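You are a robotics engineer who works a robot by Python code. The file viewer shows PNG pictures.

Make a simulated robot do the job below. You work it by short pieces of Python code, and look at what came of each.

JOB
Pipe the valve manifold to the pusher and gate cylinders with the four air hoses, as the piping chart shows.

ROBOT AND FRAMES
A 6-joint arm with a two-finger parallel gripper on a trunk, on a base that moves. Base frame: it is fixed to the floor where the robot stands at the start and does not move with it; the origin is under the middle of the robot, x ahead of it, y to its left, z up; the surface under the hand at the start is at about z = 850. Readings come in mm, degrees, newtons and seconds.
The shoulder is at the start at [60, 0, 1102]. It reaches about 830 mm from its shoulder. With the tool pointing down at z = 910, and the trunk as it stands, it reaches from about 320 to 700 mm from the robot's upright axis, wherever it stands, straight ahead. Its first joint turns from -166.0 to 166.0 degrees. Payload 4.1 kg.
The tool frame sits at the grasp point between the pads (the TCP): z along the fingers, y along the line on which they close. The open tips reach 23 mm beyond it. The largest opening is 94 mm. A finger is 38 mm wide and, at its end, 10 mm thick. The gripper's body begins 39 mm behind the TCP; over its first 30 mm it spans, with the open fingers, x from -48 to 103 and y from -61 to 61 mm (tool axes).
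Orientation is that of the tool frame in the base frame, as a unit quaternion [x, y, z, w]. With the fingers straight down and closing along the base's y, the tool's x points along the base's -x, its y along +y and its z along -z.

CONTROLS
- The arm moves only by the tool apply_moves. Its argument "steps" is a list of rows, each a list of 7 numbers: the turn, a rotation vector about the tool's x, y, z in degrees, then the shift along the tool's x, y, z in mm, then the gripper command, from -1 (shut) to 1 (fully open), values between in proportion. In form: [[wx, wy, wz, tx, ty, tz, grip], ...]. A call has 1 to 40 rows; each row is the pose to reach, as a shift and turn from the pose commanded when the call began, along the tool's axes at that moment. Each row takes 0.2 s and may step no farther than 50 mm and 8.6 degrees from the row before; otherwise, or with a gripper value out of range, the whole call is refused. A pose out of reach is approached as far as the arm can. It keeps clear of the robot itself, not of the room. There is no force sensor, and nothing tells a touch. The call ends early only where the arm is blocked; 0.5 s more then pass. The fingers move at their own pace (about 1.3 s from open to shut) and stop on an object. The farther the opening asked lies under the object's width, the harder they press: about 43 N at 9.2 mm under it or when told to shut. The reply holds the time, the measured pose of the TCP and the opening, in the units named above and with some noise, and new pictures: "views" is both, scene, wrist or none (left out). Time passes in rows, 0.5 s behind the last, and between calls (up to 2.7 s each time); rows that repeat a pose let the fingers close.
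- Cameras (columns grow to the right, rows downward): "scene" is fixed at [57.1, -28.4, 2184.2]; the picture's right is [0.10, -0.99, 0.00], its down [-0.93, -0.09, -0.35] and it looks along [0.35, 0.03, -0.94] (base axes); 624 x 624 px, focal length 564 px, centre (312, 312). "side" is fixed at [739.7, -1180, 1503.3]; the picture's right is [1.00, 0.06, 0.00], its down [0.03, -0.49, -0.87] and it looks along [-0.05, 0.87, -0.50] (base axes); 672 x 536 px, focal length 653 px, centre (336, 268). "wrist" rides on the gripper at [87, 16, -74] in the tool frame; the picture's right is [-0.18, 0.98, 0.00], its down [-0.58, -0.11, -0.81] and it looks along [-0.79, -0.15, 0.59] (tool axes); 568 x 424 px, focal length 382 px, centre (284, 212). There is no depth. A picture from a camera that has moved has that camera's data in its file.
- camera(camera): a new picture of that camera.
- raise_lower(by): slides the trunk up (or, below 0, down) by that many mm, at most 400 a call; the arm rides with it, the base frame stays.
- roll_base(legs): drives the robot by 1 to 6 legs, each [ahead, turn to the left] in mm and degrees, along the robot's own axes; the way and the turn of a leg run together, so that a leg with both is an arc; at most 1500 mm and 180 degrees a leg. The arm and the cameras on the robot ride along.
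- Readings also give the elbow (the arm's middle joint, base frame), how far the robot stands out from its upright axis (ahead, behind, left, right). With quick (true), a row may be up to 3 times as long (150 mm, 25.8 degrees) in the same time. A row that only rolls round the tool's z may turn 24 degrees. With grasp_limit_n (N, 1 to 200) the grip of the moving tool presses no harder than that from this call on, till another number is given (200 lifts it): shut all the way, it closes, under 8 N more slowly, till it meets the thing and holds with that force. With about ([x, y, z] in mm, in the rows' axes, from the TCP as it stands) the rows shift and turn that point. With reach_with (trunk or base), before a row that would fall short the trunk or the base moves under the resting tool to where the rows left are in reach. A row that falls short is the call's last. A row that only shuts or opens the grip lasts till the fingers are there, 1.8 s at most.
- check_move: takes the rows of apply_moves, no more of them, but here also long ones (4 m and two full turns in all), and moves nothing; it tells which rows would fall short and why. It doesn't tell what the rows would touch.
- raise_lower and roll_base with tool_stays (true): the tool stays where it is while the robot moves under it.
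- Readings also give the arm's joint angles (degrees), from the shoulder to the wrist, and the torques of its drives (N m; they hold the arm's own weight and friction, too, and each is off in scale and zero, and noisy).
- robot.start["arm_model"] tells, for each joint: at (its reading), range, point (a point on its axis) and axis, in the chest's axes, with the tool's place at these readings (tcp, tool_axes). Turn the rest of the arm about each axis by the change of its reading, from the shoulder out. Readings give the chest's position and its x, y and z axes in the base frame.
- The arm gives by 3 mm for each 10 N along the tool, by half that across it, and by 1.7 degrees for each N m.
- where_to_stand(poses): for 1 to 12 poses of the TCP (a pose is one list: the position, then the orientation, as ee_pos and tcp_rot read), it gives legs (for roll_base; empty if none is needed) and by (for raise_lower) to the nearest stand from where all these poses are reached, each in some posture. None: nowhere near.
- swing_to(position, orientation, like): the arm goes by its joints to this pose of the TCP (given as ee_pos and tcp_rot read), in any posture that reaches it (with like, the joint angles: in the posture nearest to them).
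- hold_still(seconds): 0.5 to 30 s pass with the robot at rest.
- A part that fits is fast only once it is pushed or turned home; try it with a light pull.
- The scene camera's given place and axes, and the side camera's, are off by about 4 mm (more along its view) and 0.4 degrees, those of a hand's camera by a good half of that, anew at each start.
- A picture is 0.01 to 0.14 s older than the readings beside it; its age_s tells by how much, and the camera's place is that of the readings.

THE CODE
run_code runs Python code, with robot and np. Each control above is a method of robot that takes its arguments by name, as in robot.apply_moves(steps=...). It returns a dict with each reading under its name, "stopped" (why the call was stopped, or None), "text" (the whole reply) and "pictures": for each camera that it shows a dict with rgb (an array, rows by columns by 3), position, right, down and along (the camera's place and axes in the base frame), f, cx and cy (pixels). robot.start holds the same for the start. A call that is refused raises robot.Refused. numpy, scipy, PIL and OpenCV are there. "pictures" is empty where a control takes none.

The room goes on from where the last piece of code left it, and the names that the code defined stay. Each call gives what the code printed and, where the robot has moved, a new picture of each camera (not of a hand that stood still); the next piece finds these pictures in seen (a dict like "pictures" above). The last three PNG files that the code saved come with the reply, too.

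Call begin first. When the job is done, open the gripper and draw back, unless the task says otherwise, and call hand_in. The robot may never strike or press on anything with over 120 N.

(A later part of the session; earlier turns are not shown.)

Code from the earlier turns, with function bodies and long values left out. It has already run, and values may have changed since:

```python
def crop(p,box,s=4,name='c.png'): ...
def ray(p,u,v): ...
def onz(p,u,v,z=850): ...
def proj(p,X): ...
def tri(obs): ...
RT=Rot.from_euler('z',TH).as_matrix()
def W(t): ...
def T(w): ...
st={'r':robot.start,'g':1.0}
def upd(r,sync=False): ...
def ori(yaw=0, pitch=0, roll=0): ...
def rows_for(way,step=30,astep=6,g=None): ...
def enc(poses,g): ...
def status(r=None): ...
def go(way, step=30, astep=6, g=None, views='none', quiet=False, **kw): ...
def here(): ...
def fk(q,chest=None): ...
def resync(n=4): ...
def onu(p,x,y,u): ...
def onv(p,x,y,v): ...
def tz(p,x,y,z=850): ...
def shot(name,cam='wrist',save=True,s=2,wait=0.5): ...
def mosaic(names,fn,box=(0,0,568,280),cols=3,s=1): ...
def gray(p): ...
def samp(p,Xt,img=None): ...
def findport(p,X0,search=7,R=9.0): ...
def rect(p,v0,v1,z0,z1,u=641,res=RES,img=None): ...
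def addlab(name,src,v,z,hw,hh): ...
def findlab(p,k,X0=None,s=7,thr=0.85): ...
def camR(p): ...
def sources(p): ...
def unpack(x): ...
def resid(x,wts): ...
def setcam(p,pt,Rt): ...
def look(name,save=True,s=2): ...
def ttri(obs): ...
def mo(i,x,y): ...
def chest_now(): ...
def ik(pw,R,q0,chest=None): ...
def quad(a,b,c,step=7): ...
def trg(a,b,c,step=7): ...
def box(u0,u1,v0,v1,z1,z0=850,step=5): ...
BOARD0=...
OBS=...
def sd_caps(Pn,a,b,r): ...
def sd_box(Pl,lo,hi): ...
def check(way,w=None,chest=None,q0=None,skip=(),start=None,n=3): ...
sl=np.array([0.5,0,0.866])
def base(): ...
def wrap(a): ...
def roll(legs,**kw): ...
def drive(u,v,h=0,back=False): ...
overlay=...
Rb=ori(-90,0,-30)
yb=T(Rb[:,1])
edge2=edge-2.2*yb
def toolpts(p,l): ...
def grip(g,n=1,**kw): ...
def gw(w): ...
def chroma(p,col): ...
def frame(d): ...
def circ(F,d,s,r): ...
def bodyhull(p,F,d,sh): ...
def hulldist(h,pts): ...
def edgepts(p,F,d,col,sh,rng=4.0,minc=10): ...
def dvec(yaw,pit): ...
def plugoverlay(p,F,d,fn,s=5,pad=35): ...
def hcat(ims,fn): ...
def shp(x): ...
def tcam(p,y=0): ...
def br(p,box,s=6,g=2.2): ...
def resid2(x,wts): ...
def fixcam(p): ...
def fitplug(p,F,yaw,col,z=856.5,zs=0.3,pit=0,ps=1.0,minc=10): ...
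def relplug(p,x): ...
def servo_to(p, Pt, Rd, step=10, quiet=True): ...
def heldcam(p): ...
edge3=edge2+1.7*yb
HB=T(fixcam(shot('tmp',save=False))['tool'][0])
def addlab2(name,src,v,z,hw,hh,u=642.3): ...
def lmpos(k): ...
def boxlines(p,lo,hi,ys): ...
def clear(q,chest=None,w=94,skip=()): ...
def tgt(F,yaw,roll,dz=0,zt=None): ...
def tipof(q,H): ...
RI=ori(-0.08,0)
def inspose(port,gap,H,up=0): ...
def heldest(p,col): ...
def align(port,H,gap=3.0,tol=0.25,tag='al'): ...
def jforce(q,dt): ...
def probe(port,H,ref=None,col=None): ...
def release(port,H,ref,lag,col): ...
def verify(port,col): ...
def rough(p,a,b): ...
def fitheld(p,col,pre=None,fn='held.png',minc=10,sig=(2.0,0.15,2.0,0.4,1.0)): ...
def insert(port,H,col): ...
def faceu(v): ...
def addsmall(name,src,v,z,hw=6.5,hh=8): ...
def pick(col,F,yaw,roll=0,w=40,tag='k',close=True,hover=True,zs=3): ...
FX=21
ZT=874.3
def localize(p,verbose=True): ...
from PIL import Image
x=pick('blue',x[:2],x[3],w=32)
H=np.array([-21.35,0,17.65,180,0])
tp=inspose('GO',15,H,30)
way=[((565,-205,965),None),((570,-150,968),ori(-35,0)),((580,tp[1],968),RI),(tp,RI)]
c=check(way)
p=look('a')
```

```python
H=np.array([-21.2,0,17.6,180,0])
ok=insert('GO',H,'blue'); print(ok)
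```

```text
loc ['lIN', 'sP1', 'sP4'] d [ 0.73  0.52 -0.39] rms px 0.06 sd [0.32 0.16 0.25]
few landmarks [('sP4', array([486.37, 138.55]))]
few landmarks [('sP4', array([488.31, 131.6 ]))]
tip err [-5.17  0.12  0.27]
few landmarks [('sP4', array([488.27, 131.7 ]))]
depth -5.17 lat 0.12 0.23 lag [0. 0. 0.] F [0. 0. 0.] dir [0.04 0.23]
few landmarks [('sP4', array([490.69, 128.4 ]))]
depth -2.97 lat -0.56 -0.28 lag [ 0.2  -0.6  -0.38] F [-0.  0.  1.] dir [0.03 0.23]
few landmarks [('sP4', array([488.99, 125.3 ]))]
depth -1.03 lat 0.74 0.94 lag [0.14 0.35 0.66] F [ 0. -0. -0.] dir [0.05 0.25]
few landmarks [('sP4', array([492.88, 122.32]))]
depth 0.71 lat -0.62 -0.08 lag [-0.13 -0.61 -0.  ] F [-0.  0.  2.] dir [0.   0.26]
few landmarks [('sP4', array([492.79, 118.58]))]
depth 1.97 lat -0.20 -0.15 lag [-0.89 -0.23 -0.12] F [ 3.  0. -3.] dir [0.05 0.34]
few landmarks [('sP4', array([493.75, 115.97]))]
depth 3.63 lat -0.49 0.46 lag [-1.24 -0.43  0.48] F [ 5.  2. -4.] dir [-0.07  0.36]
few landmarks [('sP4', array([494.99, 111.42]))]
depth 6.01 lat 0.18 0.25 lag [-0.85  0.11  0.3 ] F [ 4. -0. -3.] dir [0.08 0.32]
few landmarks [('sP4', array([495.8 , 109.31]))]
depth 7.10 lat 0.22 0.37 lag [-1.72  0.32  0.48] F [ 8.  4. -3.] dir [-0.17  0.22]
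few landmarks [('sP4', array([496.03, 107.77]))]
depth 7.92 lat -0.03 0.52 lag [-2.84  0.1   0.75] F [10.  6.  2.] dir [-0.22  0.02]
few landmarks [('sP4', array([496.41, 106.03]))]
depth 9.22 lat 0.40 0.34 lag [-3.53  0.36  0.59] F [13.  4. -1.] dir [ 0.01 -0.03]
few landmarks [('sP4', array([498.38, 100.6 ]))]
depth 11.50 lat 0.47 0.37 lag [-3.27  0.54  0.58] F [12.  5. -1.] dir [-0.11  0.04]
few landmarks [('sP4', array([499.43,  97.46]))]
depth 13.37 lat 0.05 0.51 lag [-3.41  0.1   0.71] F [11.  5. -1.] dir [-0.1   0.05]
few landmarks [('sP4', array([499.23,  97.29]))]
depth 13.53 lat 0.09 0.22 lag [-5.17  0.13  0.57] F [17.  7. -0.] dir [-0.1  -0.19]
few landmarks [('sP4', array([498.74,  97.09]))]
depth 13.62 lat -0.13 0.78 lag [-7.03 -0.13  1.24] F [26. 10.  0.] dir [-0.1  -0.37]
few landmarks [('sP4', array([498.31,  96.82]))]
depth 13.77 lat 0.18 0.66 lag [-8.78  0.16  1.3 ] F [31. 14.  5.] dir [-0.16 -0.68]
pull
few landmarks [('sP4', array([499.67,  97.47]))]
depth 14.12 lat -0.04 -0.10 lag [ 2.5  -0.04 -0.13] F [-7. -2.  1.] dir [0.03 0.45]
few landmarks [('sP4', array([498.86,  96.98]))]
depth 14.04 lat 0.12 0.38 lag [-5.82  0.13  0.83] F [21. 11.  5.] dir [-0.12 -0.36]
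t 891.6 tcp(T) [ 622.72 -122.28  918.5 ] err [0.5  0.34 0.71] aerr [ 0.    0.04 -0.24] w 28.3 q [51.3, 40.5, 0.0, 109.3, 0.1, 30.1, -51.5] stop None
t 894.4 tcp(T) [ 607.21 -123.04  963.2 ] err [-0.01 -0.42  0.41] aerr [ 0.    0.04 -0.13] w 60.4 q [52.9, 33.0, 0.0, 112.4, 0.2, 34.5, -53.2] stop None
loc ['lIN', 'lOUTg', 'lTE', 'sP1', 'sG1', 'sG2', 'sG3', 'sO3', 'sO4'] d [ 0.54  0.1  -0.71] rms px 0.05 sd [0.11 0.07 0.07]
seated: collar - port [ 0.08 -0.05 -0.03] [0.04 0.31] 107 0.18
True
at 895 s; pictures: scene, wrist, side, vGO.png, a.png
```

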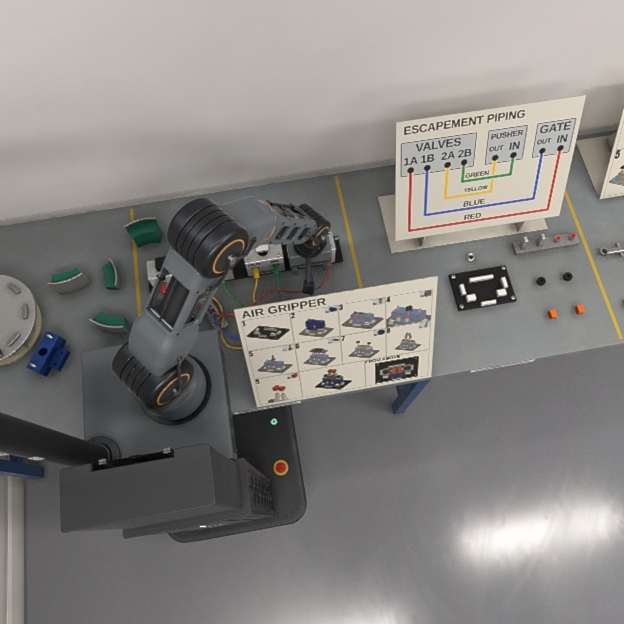

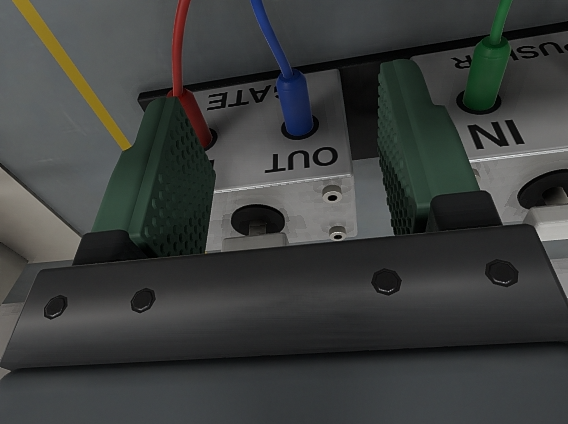

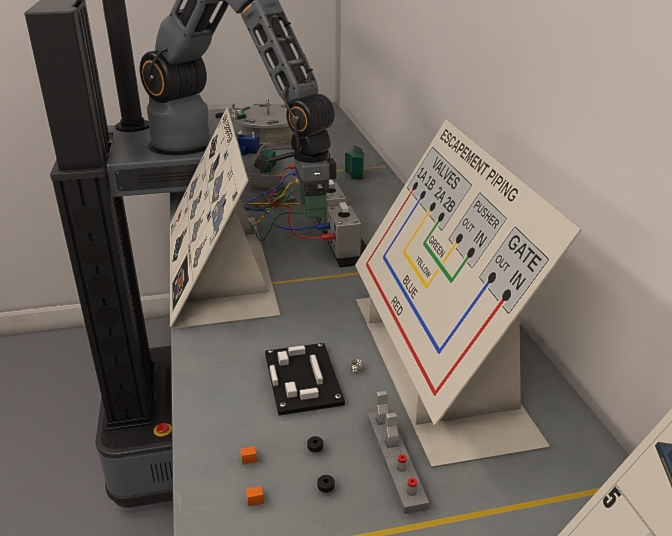

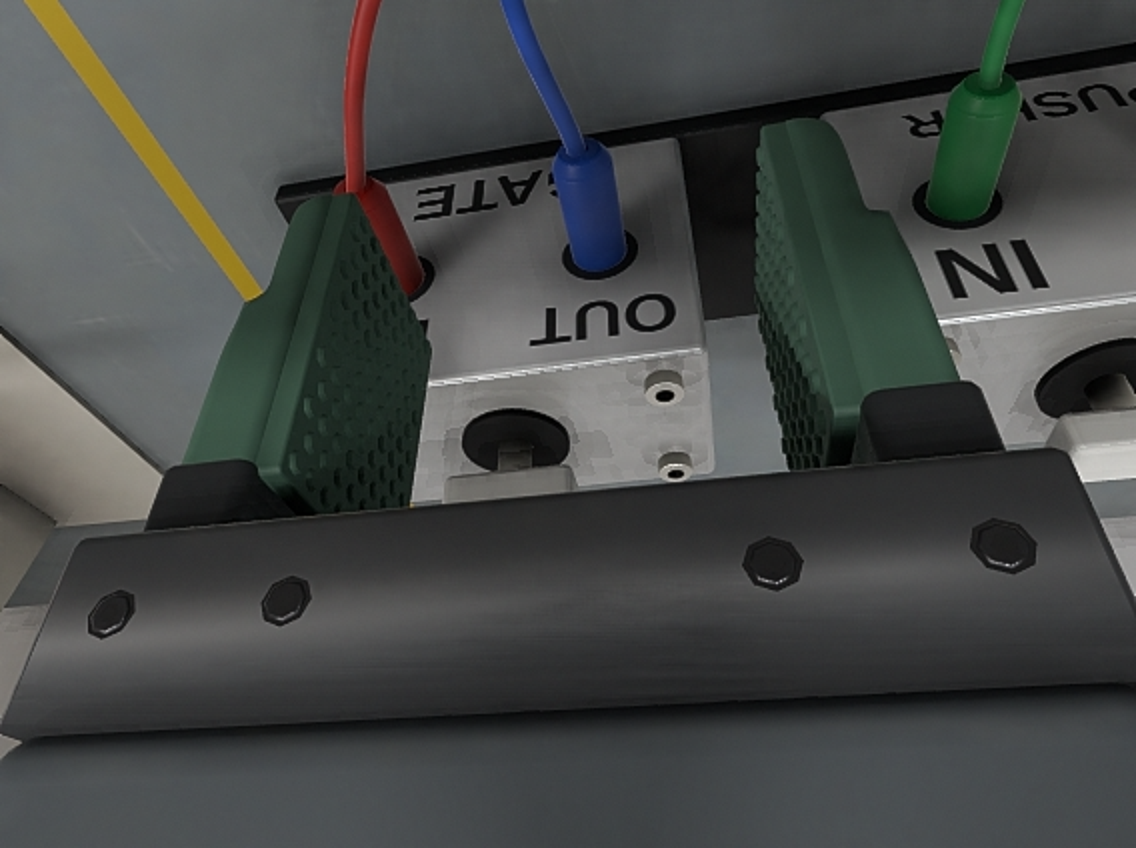

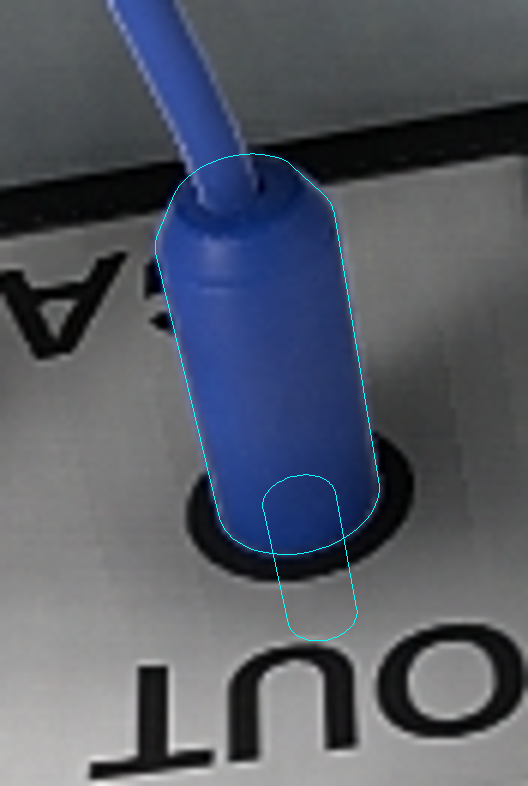

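```python
print(OBS.keys()); print(BOARD0.shape, BOARD0.min(0), BOARD0.max(0))
way=[((610,-120,1010),None),((610,-90,1040),ori(45,0)),((600,-80,1050),ori(90,0))]
c=check(way,w=94);print(c)
way2=[((610,-120,1010),None),((610,-50,1040),ori(-45,0)),((600,20,1050),ori(-90,0))]
print(check(way2,w=94))
```

```text
dict_keys(['board', 'chart', 'board5', 'rail', 'wall', 'greenF', 'brass', 'gray', 'greenB', 'others'])
(4196, 3) [ 390. -368.  852.] [ 575.   53. 1114.]
ik err 0.0 dq 8 q [  50.   16.    0.  120.    0.   44. -140.] [(31, 'board', 'cam', [610.0, -110.0, 1020.0]), (34, 'rail', 'fing', [609.0, -121.0, 986.0]), (166, 'chart', 'fing', [609.0, -121.0, 986.0])]
(31, np.float64(0.012878682598056912))
ik err 0.0 dq 9 q [ 38.   6.   0. 134.   0.  40.  52.] [(34, 'rail', 'fing', [609.0, -121.0, 986.0]), (37, 'board', 'cam', [610.0, -120.0, 1010.0]), (166, 'chart', 'fing', [609.0, -121.0, 986.0])]
(34, np.float64(0.00038046494387344865))
at 895 s; pictures: none, as the robot has not moved
```

```python
go(way,step=20,astep=7,g=1)
p=look('g1')
go([((600,-190,1050),ori(90,0))],step=20) if check([((600,-190,1050),ori(90,0))])[0]>10 else None
p=look('g2')
```

```text
t 898.9 tcp(T) [ 600.51  -79.29 1049.7 ] err [ 0.51  0.71 -0.3 ] aerr [ 0.07  0.09 -0.26] w 93.8 q [49.9, 16.4, 0.0, 119.6, -0.1, 44.0, -140.2] stop None
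ik err 0.0 dq 5 q [  59.   30.    0.   99.    0.   52. -149.] [(69, 'rail', 'fing', [600.0, -124.0, 1050.0]), (77, 'board', 'body', [600.0, -102.0, 1050.0]), (131, 'chart', 'cam', [600.0, -190.0, 1050.0])]
t 901.1 tcp(T) [ 601.76 -189.2  1051.8 ] err [1.76 0.8  1.8 ] aerr [-0.09  0.07 -0.1 ] w 93.8 q [58.4, 29.8, 0.0, 98.4, 0.0, 51.8, -148.7] stop None
at 902 s; pictures: scene, wrist, side, g1.png, g2.png
```

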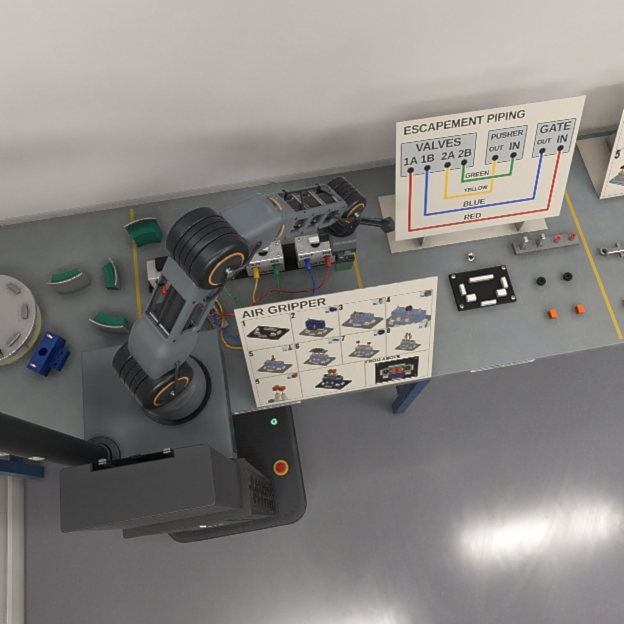

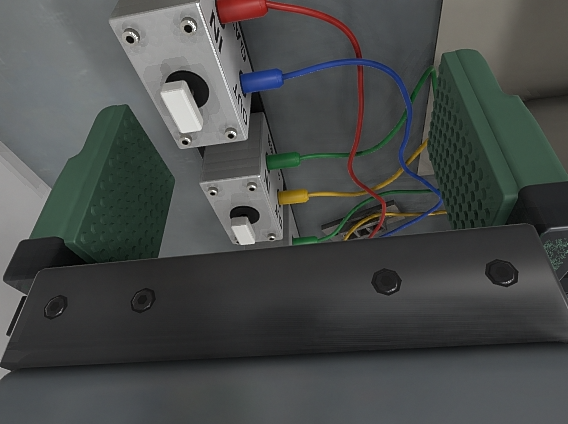

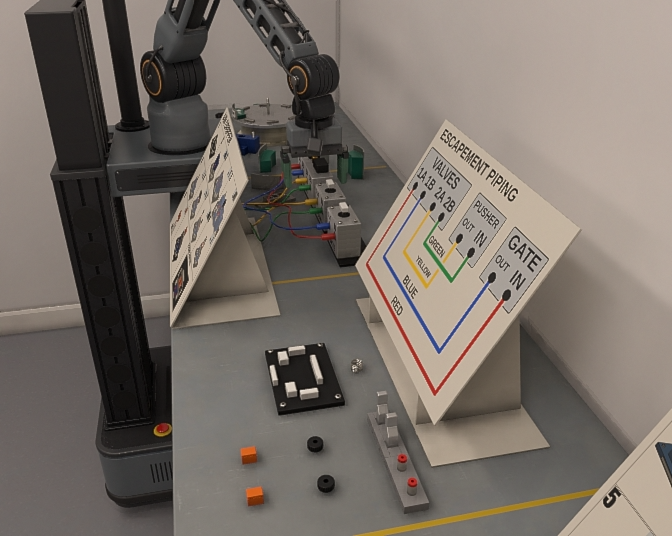

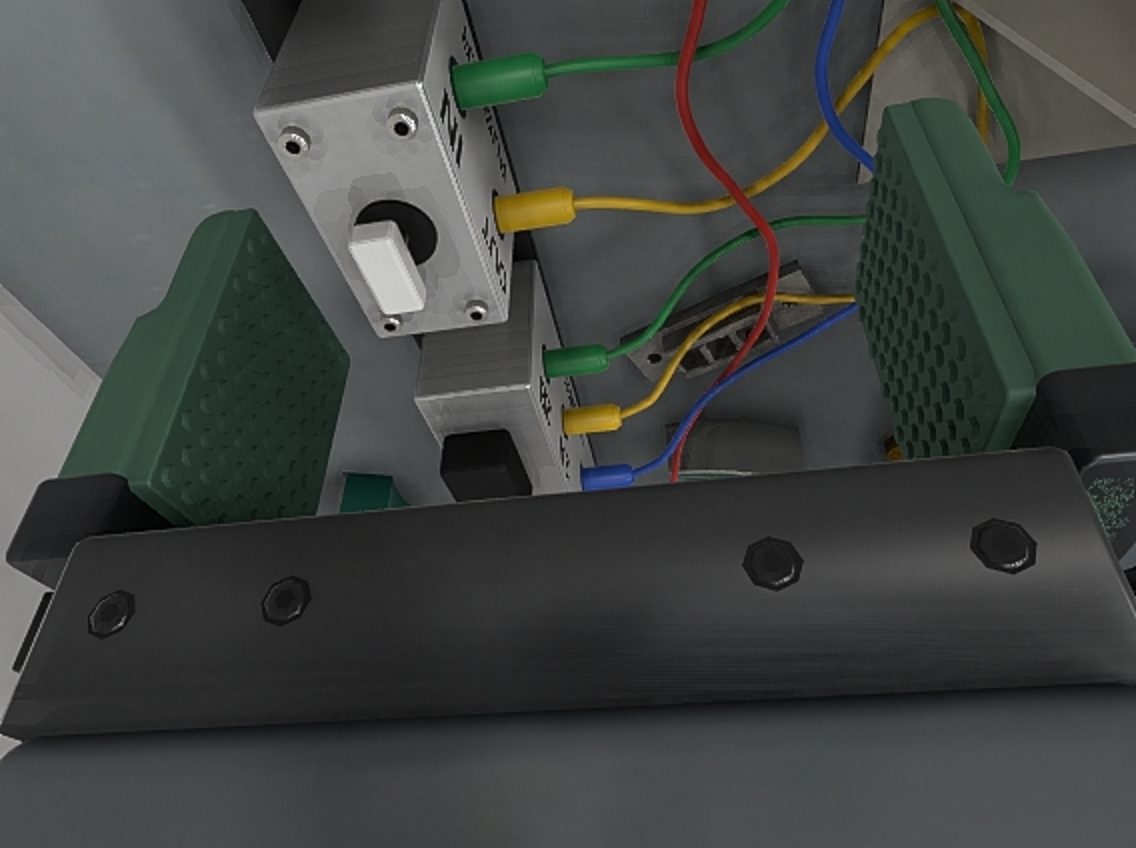

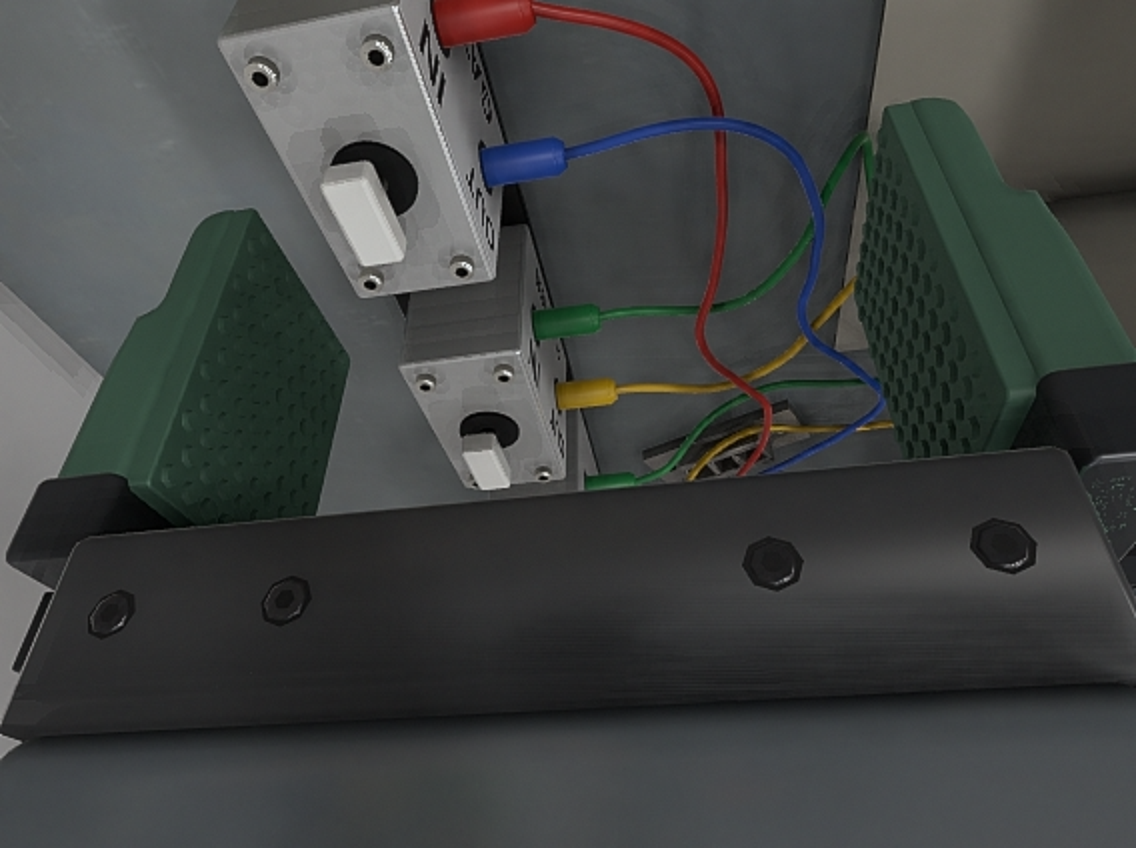

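```python
grip(-0.9)
for nm,w_ in (('g3',[((590,-150,1040),ori(105,0,0))]),('g4',[((590,-40,1040),ori(105,0,0))])):
    c=check(w_,w=5)
    if c[0]>12 and c[1]<1:
        go(w_,step=20); p=look(nm)
print(np.unique(BOARD0[:,1].round())[:60])
B=BOARD0
for vv in (-31,-283):
    s=B[np.abs(B[:,1]-vv)<4]; print(vv,len(s), s.min(0), s.max(0))
```

```text
t 903.1 tcp(T) [ 601.76 -189.2  1051.6 ] err [1.76 0.8  1.6 ] aerr [-0.02  0.16 -0.1 ] w 4.4 q [58.4, 29.7, 0.0, 98.5, -0.1, 51.7, -148.7] stop None
ik err 0.0 dq 7 q [  57.   25.    0.  109.    0.   46. -162.] [(62, 'board', 'body', [590.0, -150.0, 1040.0]), (78, 'rail', 'fing', [590.0, -150.0, 1040.0]), (130, 'chart', 'cam', [595.0, -170.0, 1045.0])]
t 904.1 tcp(T) [ 590.43 -148.18 1040.7 ] err [0.43 1.82 0.7 ] aerr [ 0.01  0.26 -0.08] w 4.4 q [56.7, 24.7, 0.0, 108.7, -0.1, 46.3, -161.9] stop None
ik err 0.0 dq 4 q [  47.   12.    0.  128.    0.   40. -152.] [(62, 'board', 'body', [590.0, -128.0, 1040.0]), (78, 'rail', 'fing', [590.0, -128.0, 1040.0]), (150, 'chart', 'cam', [590.0, -128.0, 1040.0])]
t 906.3 tcp(T) [ 591.63  -40.23 1040.2 ] err [ 1.63 -0.23  0.2 ] aerr [0.01 0.26 0.08] w 4.4 q [46.8, 12.4, 0.0, 127.4, -0.2, 39.9, -151.8] stop None
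[-368. -361. -354. -347. -340. -333. -327. -320. -313. -306. -299. -292. -285. -278. -271. -264. -258. -251. -244. -237. -230. -223. -216. -209.
 -202. -195. -189. -182. -175. -168. -161. -154. -147. -140. -133. -126. -120. -113. -106.  -99.  -92.  -85.  -78.  -71.  -64.  -57.  -51.  -44.
  -37.  -31.  -30.  -23.  -16.   -9.   -2.    5.   12.   18.   25.   32.]
-31 748 [390. -31. 852.] [ 575.    -29.82 1114.  ]
-283 748 [ 390.   -285.18  852.  ] [ 575. -285. 1114.]
at 907 s; pictures: scene, wrist, side, g3.png, g4.png
```

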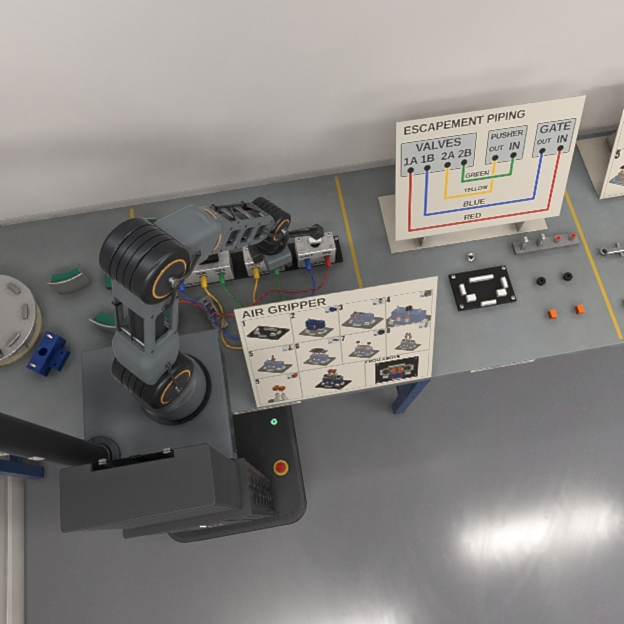

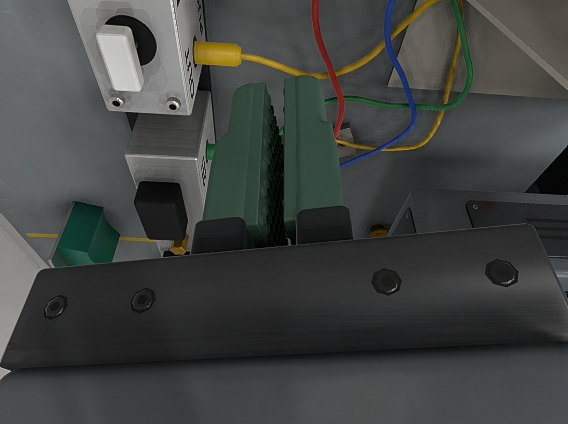

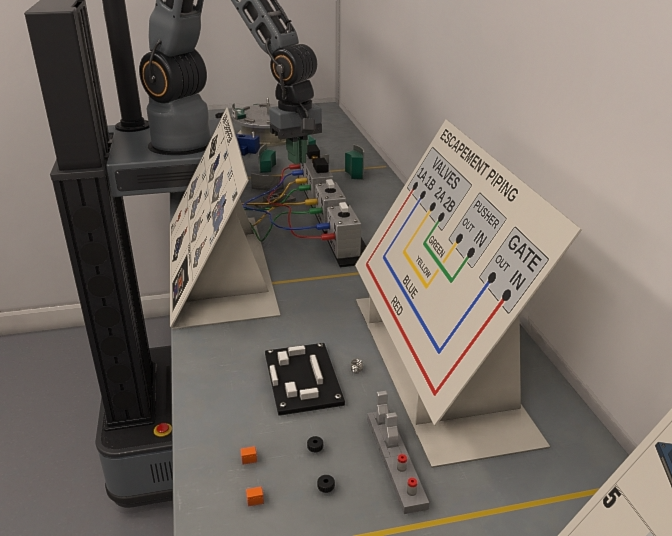

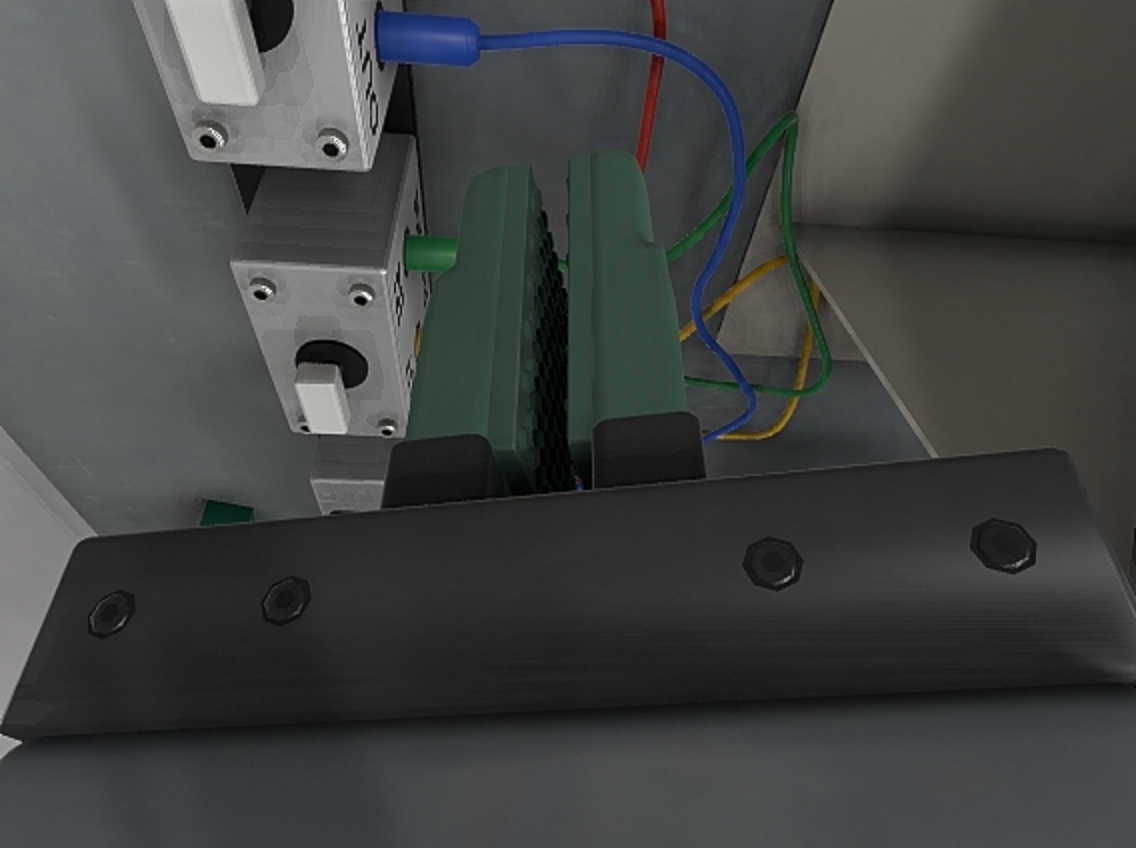

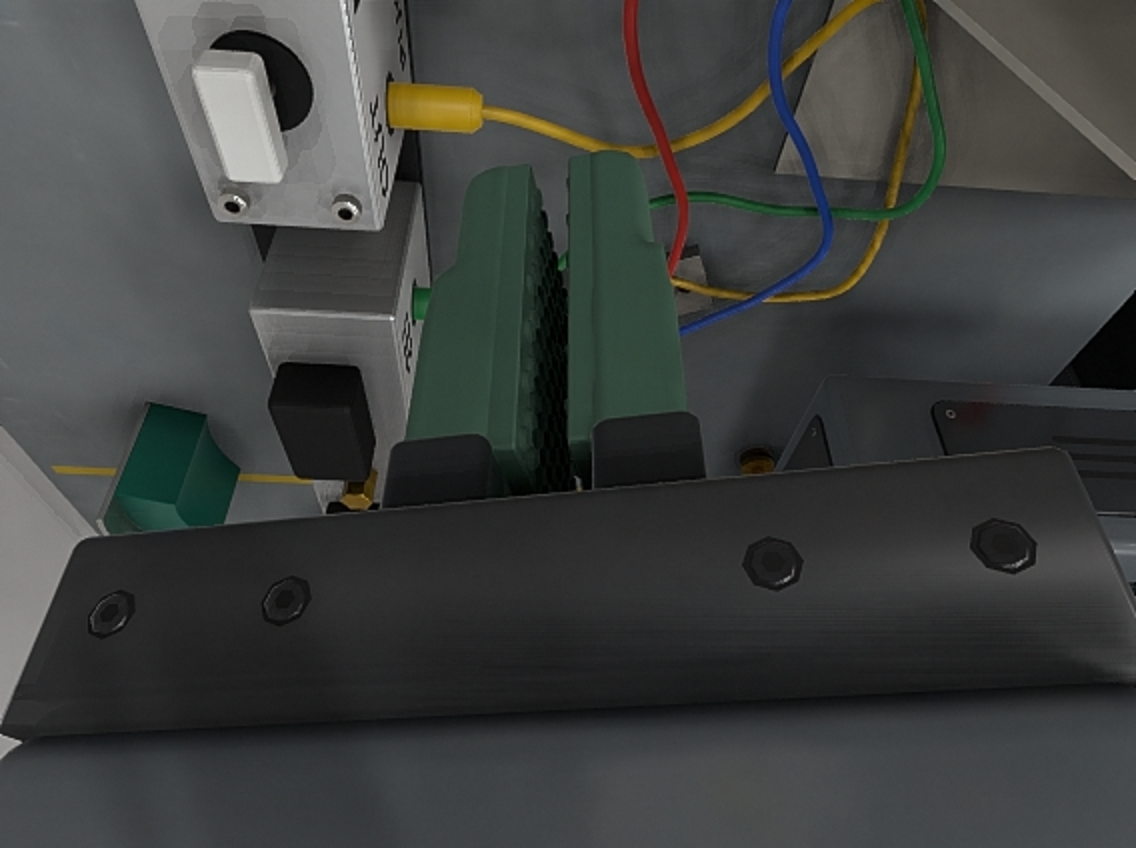

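```python
print(edge2,edge3,sl,yb,HB)
E0=np.array(edge3)+[-81.5,0,0]
hov=E0+45*np.array(sl); gr=E0-8*np.array(sl)
way=[((610,-60,1090),ori(60,0)),((640,-100,1170),ori(0,0)),((590,-140,1220),ori(-60,0,-10)),(E0+90*np.array(sl),Rb),(hov,Rb)]
print(check(way,w=60,n=4))
print(check([(gr,Rb),(gr+[85,0,0],Rb),(gr+[85,0,0]+80*np.array(sl),Rb)],w=60,start=(hov,Rb),skip=('board',),q0=[60,10,0,90,0,60,30]))
print(st['r']['text'])
```

```text
[ 539.59 -158.   1113.1 ] [ 541.07 -158.   1112.25] [0.5  0.   0.87] [ 0.87  0.   -0.5 ] [ 536.1  -159.02 1106.06]
ik err 0.0 dq 8 q [ 60.  16.   0. 104. -26.  77.  40.] [(35, 'board', 'fing', [482.0, -158.0, 1151.0]), (72, 'rail', 'fing', [593.0, -43.0, 1048.0]), (195, 'gray', 'fing', [593.0, -43.0, 1048.0]), (217, 'brass', 'upper', [593.0, -43.0, 1048.0])]
(35, np.float64(0.0009125576298525241))
ik err 0.0 dq 27 q [ 50.  25.   0.  88. -22.  88.  45.] [(142, 'rail', 'fing', [541.0, -158.0, 1105.0]), (194, 'chart', 'body', [561.0, -158.0, 1140.0]), (195, 'wall', 'wrist', [581.0, -158.0, 1175.0])]
(142, np.float64(0.0008213931965883603))
time_s: 906.8
ee_pos: [580.0, 124.4, 1040.4]
tcp_rot: [0.87, -0.493, 0.001, 0.0]
grip_width: 4.4
joint angles: [46.9, 12.4, 0.0, 127.4, -0.1, 40.0, -151.9]
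joint torques: [0.13, -13.52, 0.57, -3.96, -0.03, 0.05, 0.05]
elbow: [370.7, 250.1, 1451.7]
trunk travel left (down, up): [-585.0, 5.0]
robot x, y, heading: [222.2, 286.6, 15.8]
stands out: [355.0, 260.0, 276.0, 369.0]
chest position: [224.0, 287.4, 1154.8]
chest axes: [[0.9621, 0.2727, 0.0], [-0.2727, 0.9621, 0.0], [0.0, 0.0, 1.0]]
at 907 s; pictures: none, as the robot has not moved
```

```python
go(way,step=25,astep=7,g=gw(60))
p=look('b0')
overlay(p,[np.array([E0+[0,v,0] for v in np.linspace(-200,200,41)])],'b0o.png',2)
```

```text
t 913.9 tcp(T) [ 482.74 -156.21 1150.6 ] err [ 0.68  1.79 -0.62] aerr [-0.14  0.12 -0.1 ] w 59.9 q [59.5, 16.1, 0.0, 104.5, -26.1, 77.0, 40.2] stop None
at 914 s; pictures: scene, wrist, side, b0.png, b0o.png
```

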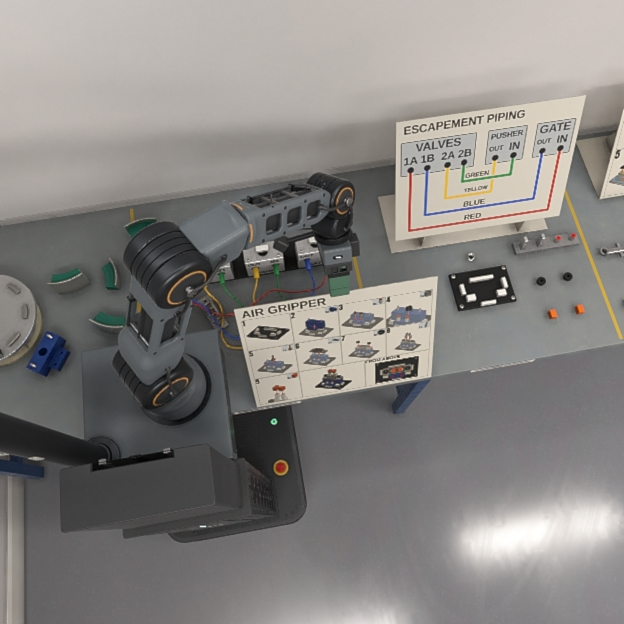

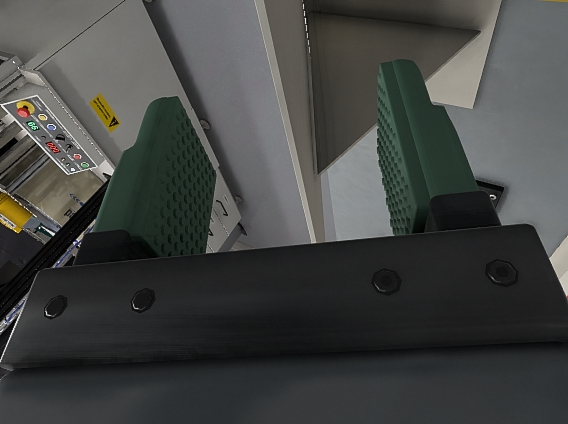

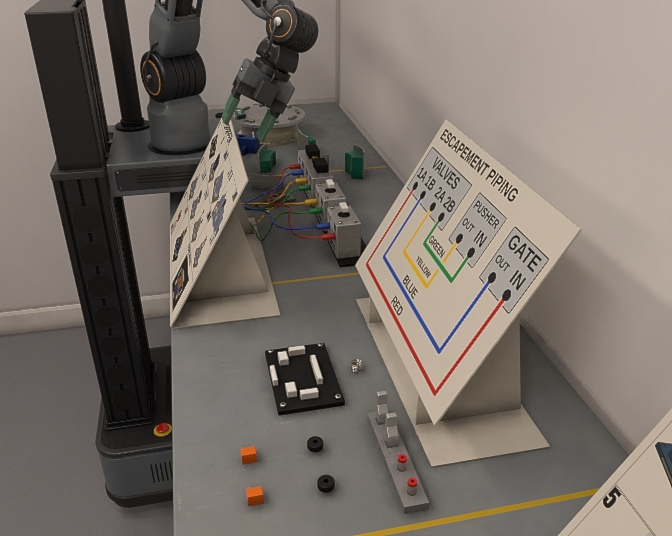

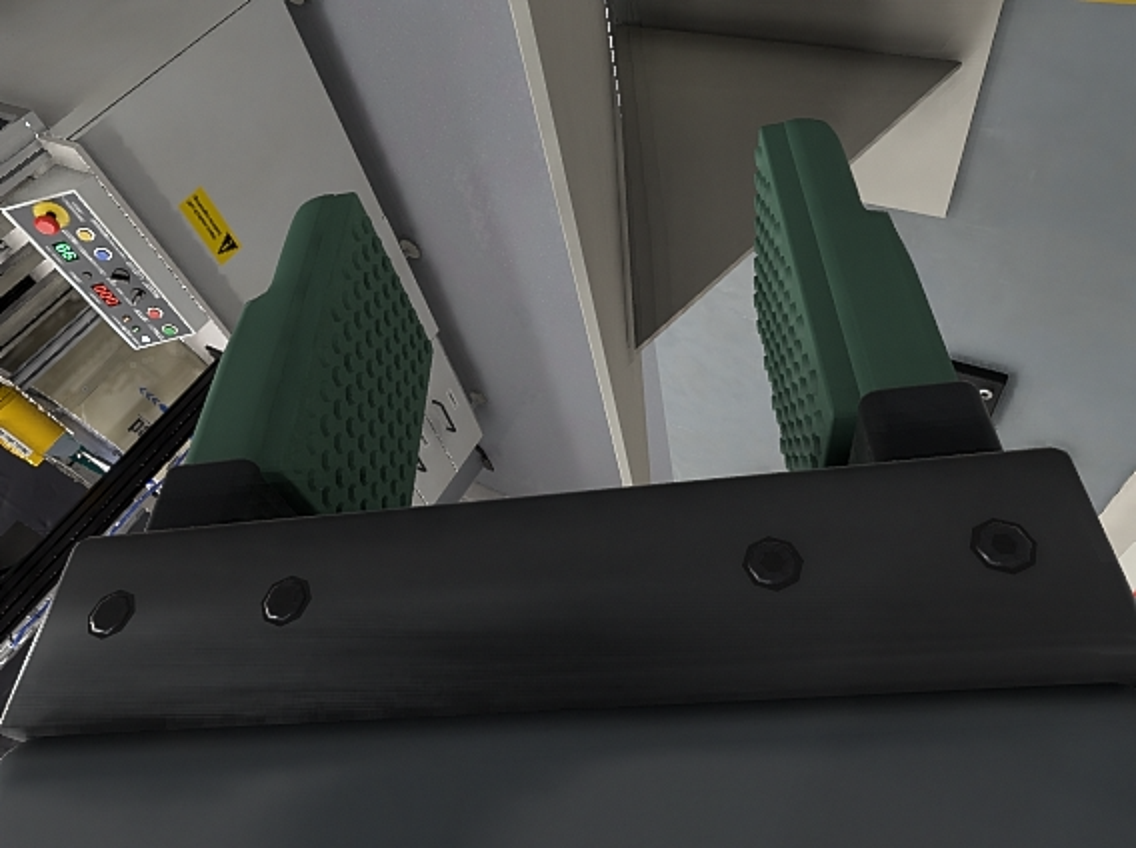

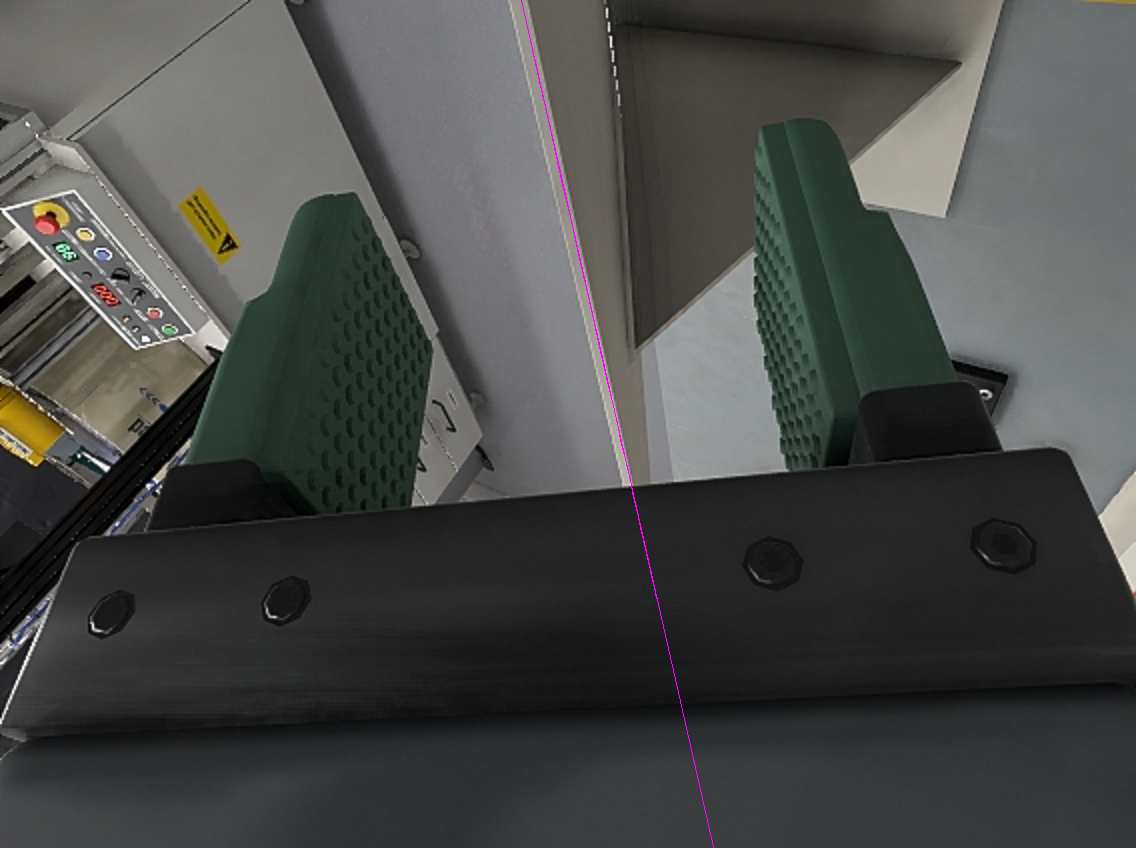

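```python
sl=np.array(sl);yb=np.array(yb)
g0=E0-8*sl-1.0*yb
go([(g0,Rb)],step=10)
p=look('b1')
overlay(p,[np.array([E0-0.7*yb+[0,v,0] for v in np.linspace(-200,80,41)])],'b1o.png',2)
grip(gw(14))
p=look('b2')
```

```text
t 915.9 tcp(T) [ 454.69 -157.53 1106.4 ] err [-0.01  0.47  0.58] aerr [ 0.01  0.14 -0.11] w 59.9 q [62.9, 18.0, 0.0, 110.4, -28.4, 68.8, 41.3] stop None
t 917.6 tcp(T) [ 454.94 -157.4  1106.6 ] err [0.24 0.6  0.78] aerr [-0.19 -0.17 -0.19] w 14.4 q [62.9, 18.0, 0.0, 110.4, -28.4, 68.8, 41.3] stop None
at 918 s; pictures: scene, wrist, side, b1.png, b1o.png, b2.png
```

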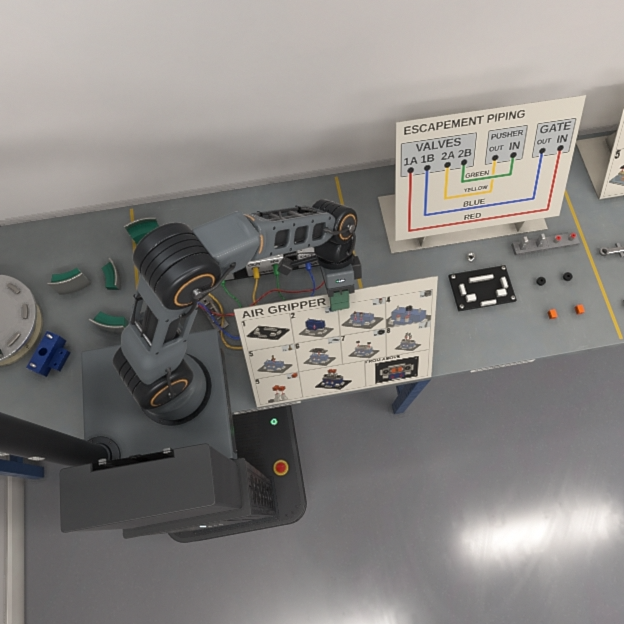

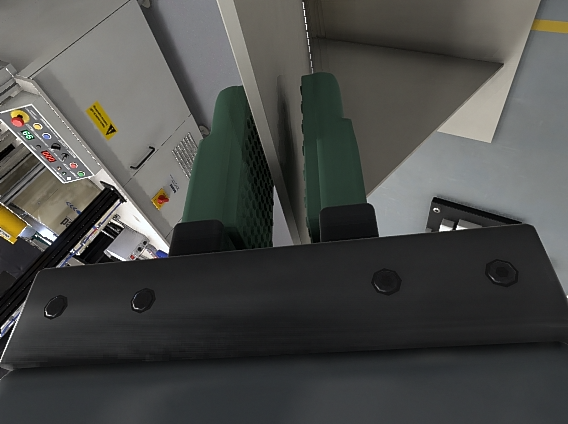

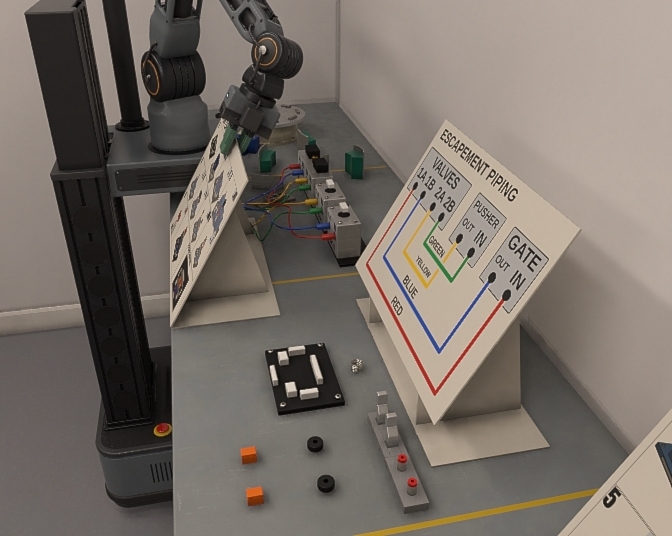

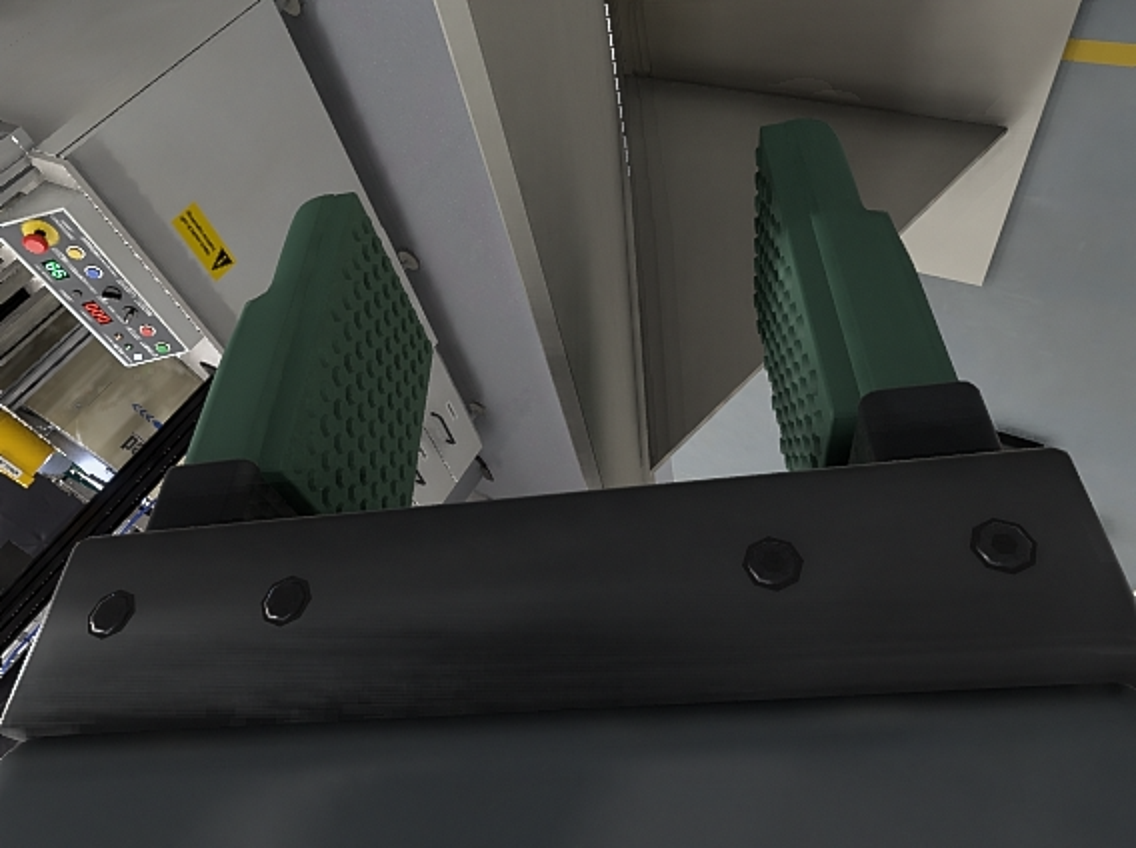

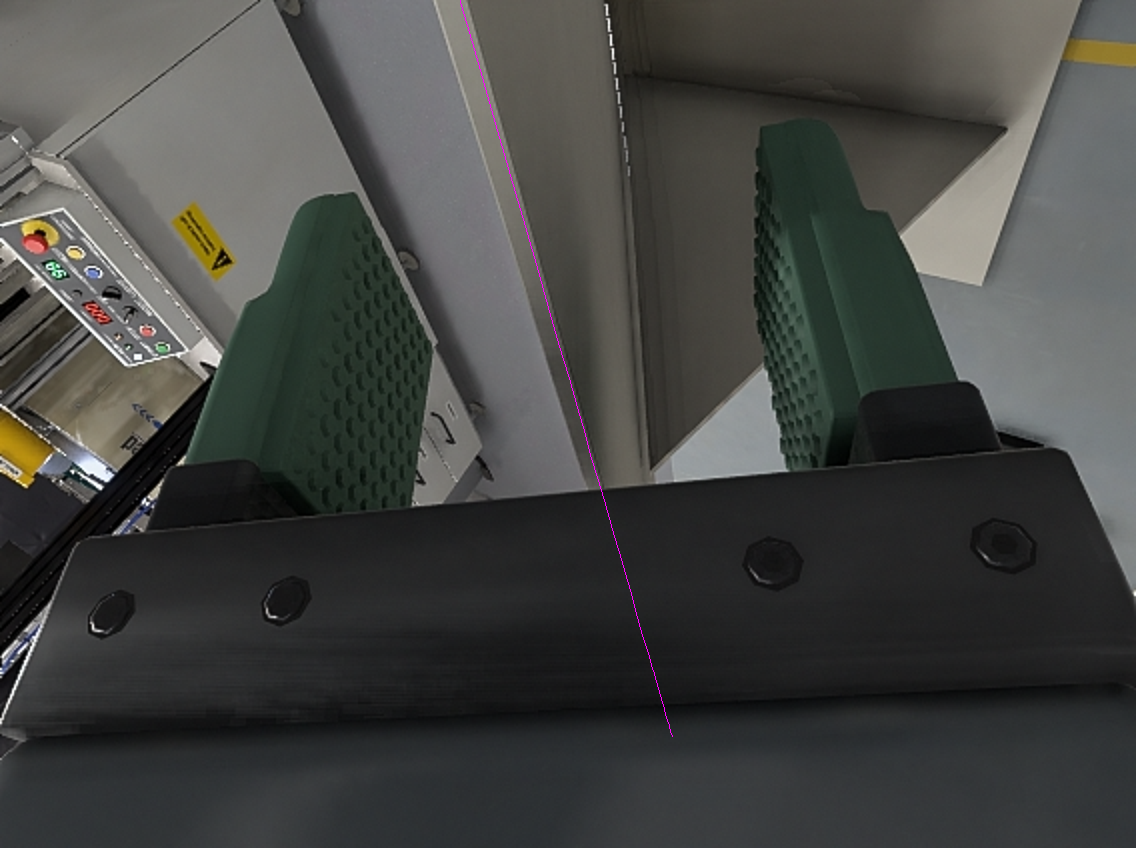

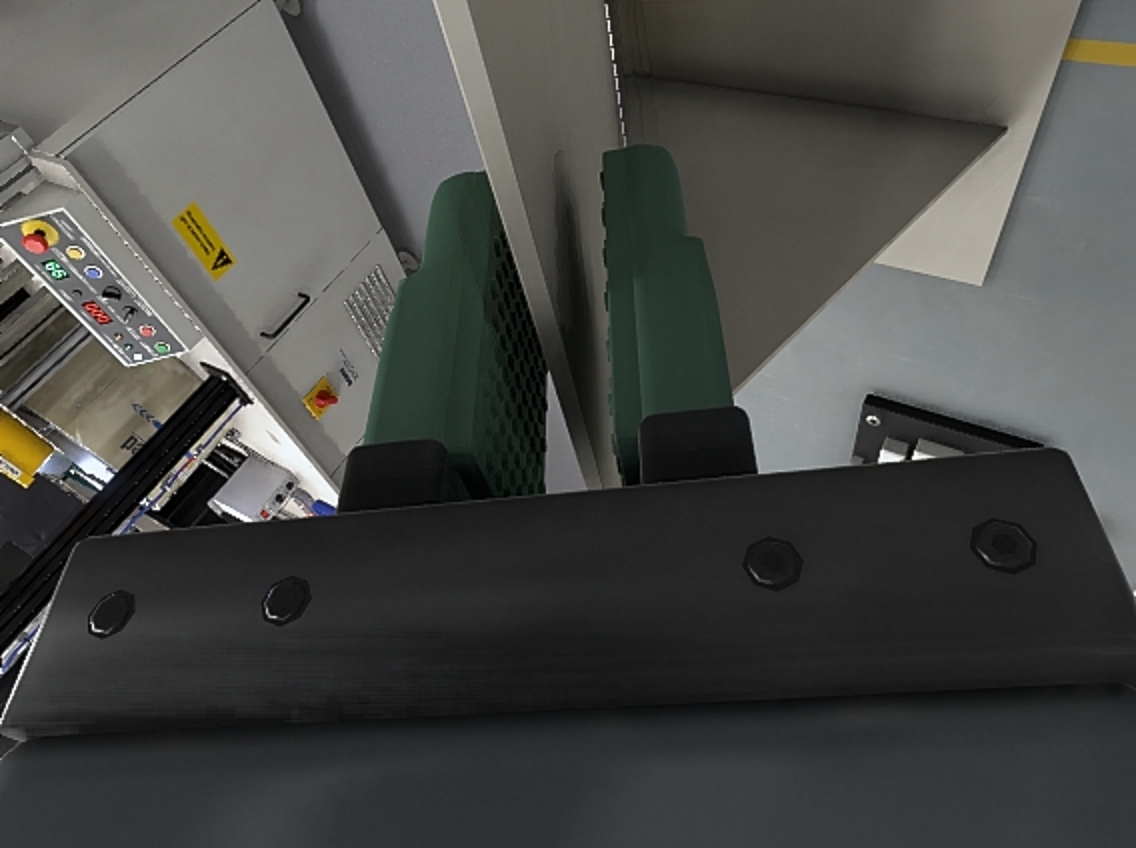

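```python
def sidezoom(fn='sz.png',box=(200,140,380,330),s=5):
    p=robot.camera(camera='side')['pictures']['side']
    a=Image.fromarray(p['rgb']).crop(box); a=a.resize((a.width*s,a.height*s),Image.BICUBIC)
    p2=robot.camera(camera='scene')['pictures']['scene']
    b=Image.fromarray(p2['rgb']).crop((170,210,360,400)); b=b.resize((b.width*s,b.height*s),Image.BICUBIC)
    im=Image.new('RGB',(a.width+b.width,max(a.height,b.height))); im.paste(a,(0,0)); im.paste(b,(a.width,0)); im.save(fn)
sidezoom('sz0.png')
go([(here()-0.4*yb,None)],quiet=True)
grip(-1,2)
gb=here().copy()
tq0=np.array(st['r']['joint torques'])
go([(gb+[0,0,1.2],None)],step=1)
go([(gb+[25,0,1.2],None)],step=2.5)
print(jforce(st['r']['joint angles'],np.array(st['r']['joint torques'])-tq0))
sidezoom('sz1.png')
```

```text
t 919.4 tcp(T) [ 454.82 -157.46 1106.6 ] err [0.46 0.54 0.58] aerr [-0.21  0.03 -0.08] w 2.7 q [62.8, 18.0, 0.0, 110.4, -28.5, 68.8, 41.5] stop None
t 919.9 tcp(T) [ 454.82 -157.46 1106.7 ] err [ 0.46  0.54 -0.52] aerr [-0.21  0.03 -0.08] w 2.7 q [62.9, 18.0, 0.0, 110.4, -28.5, 68.8, 41.4] stop None
t 922.2 tcp(T) [ 479.32 -158.35 1106.6 ] err [-0.03 -0.35 -0.62] aerr [-0.13 -0.08 -0.22] w 2.7 q [60.0, 19.7, 0.0, 107.8, -27.4, 70.6, 43.1] stop None
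[-1.42  4.23  7.46]
at 922 s; pictures: scene, wrist, side, sz0.png, sz1.png
```

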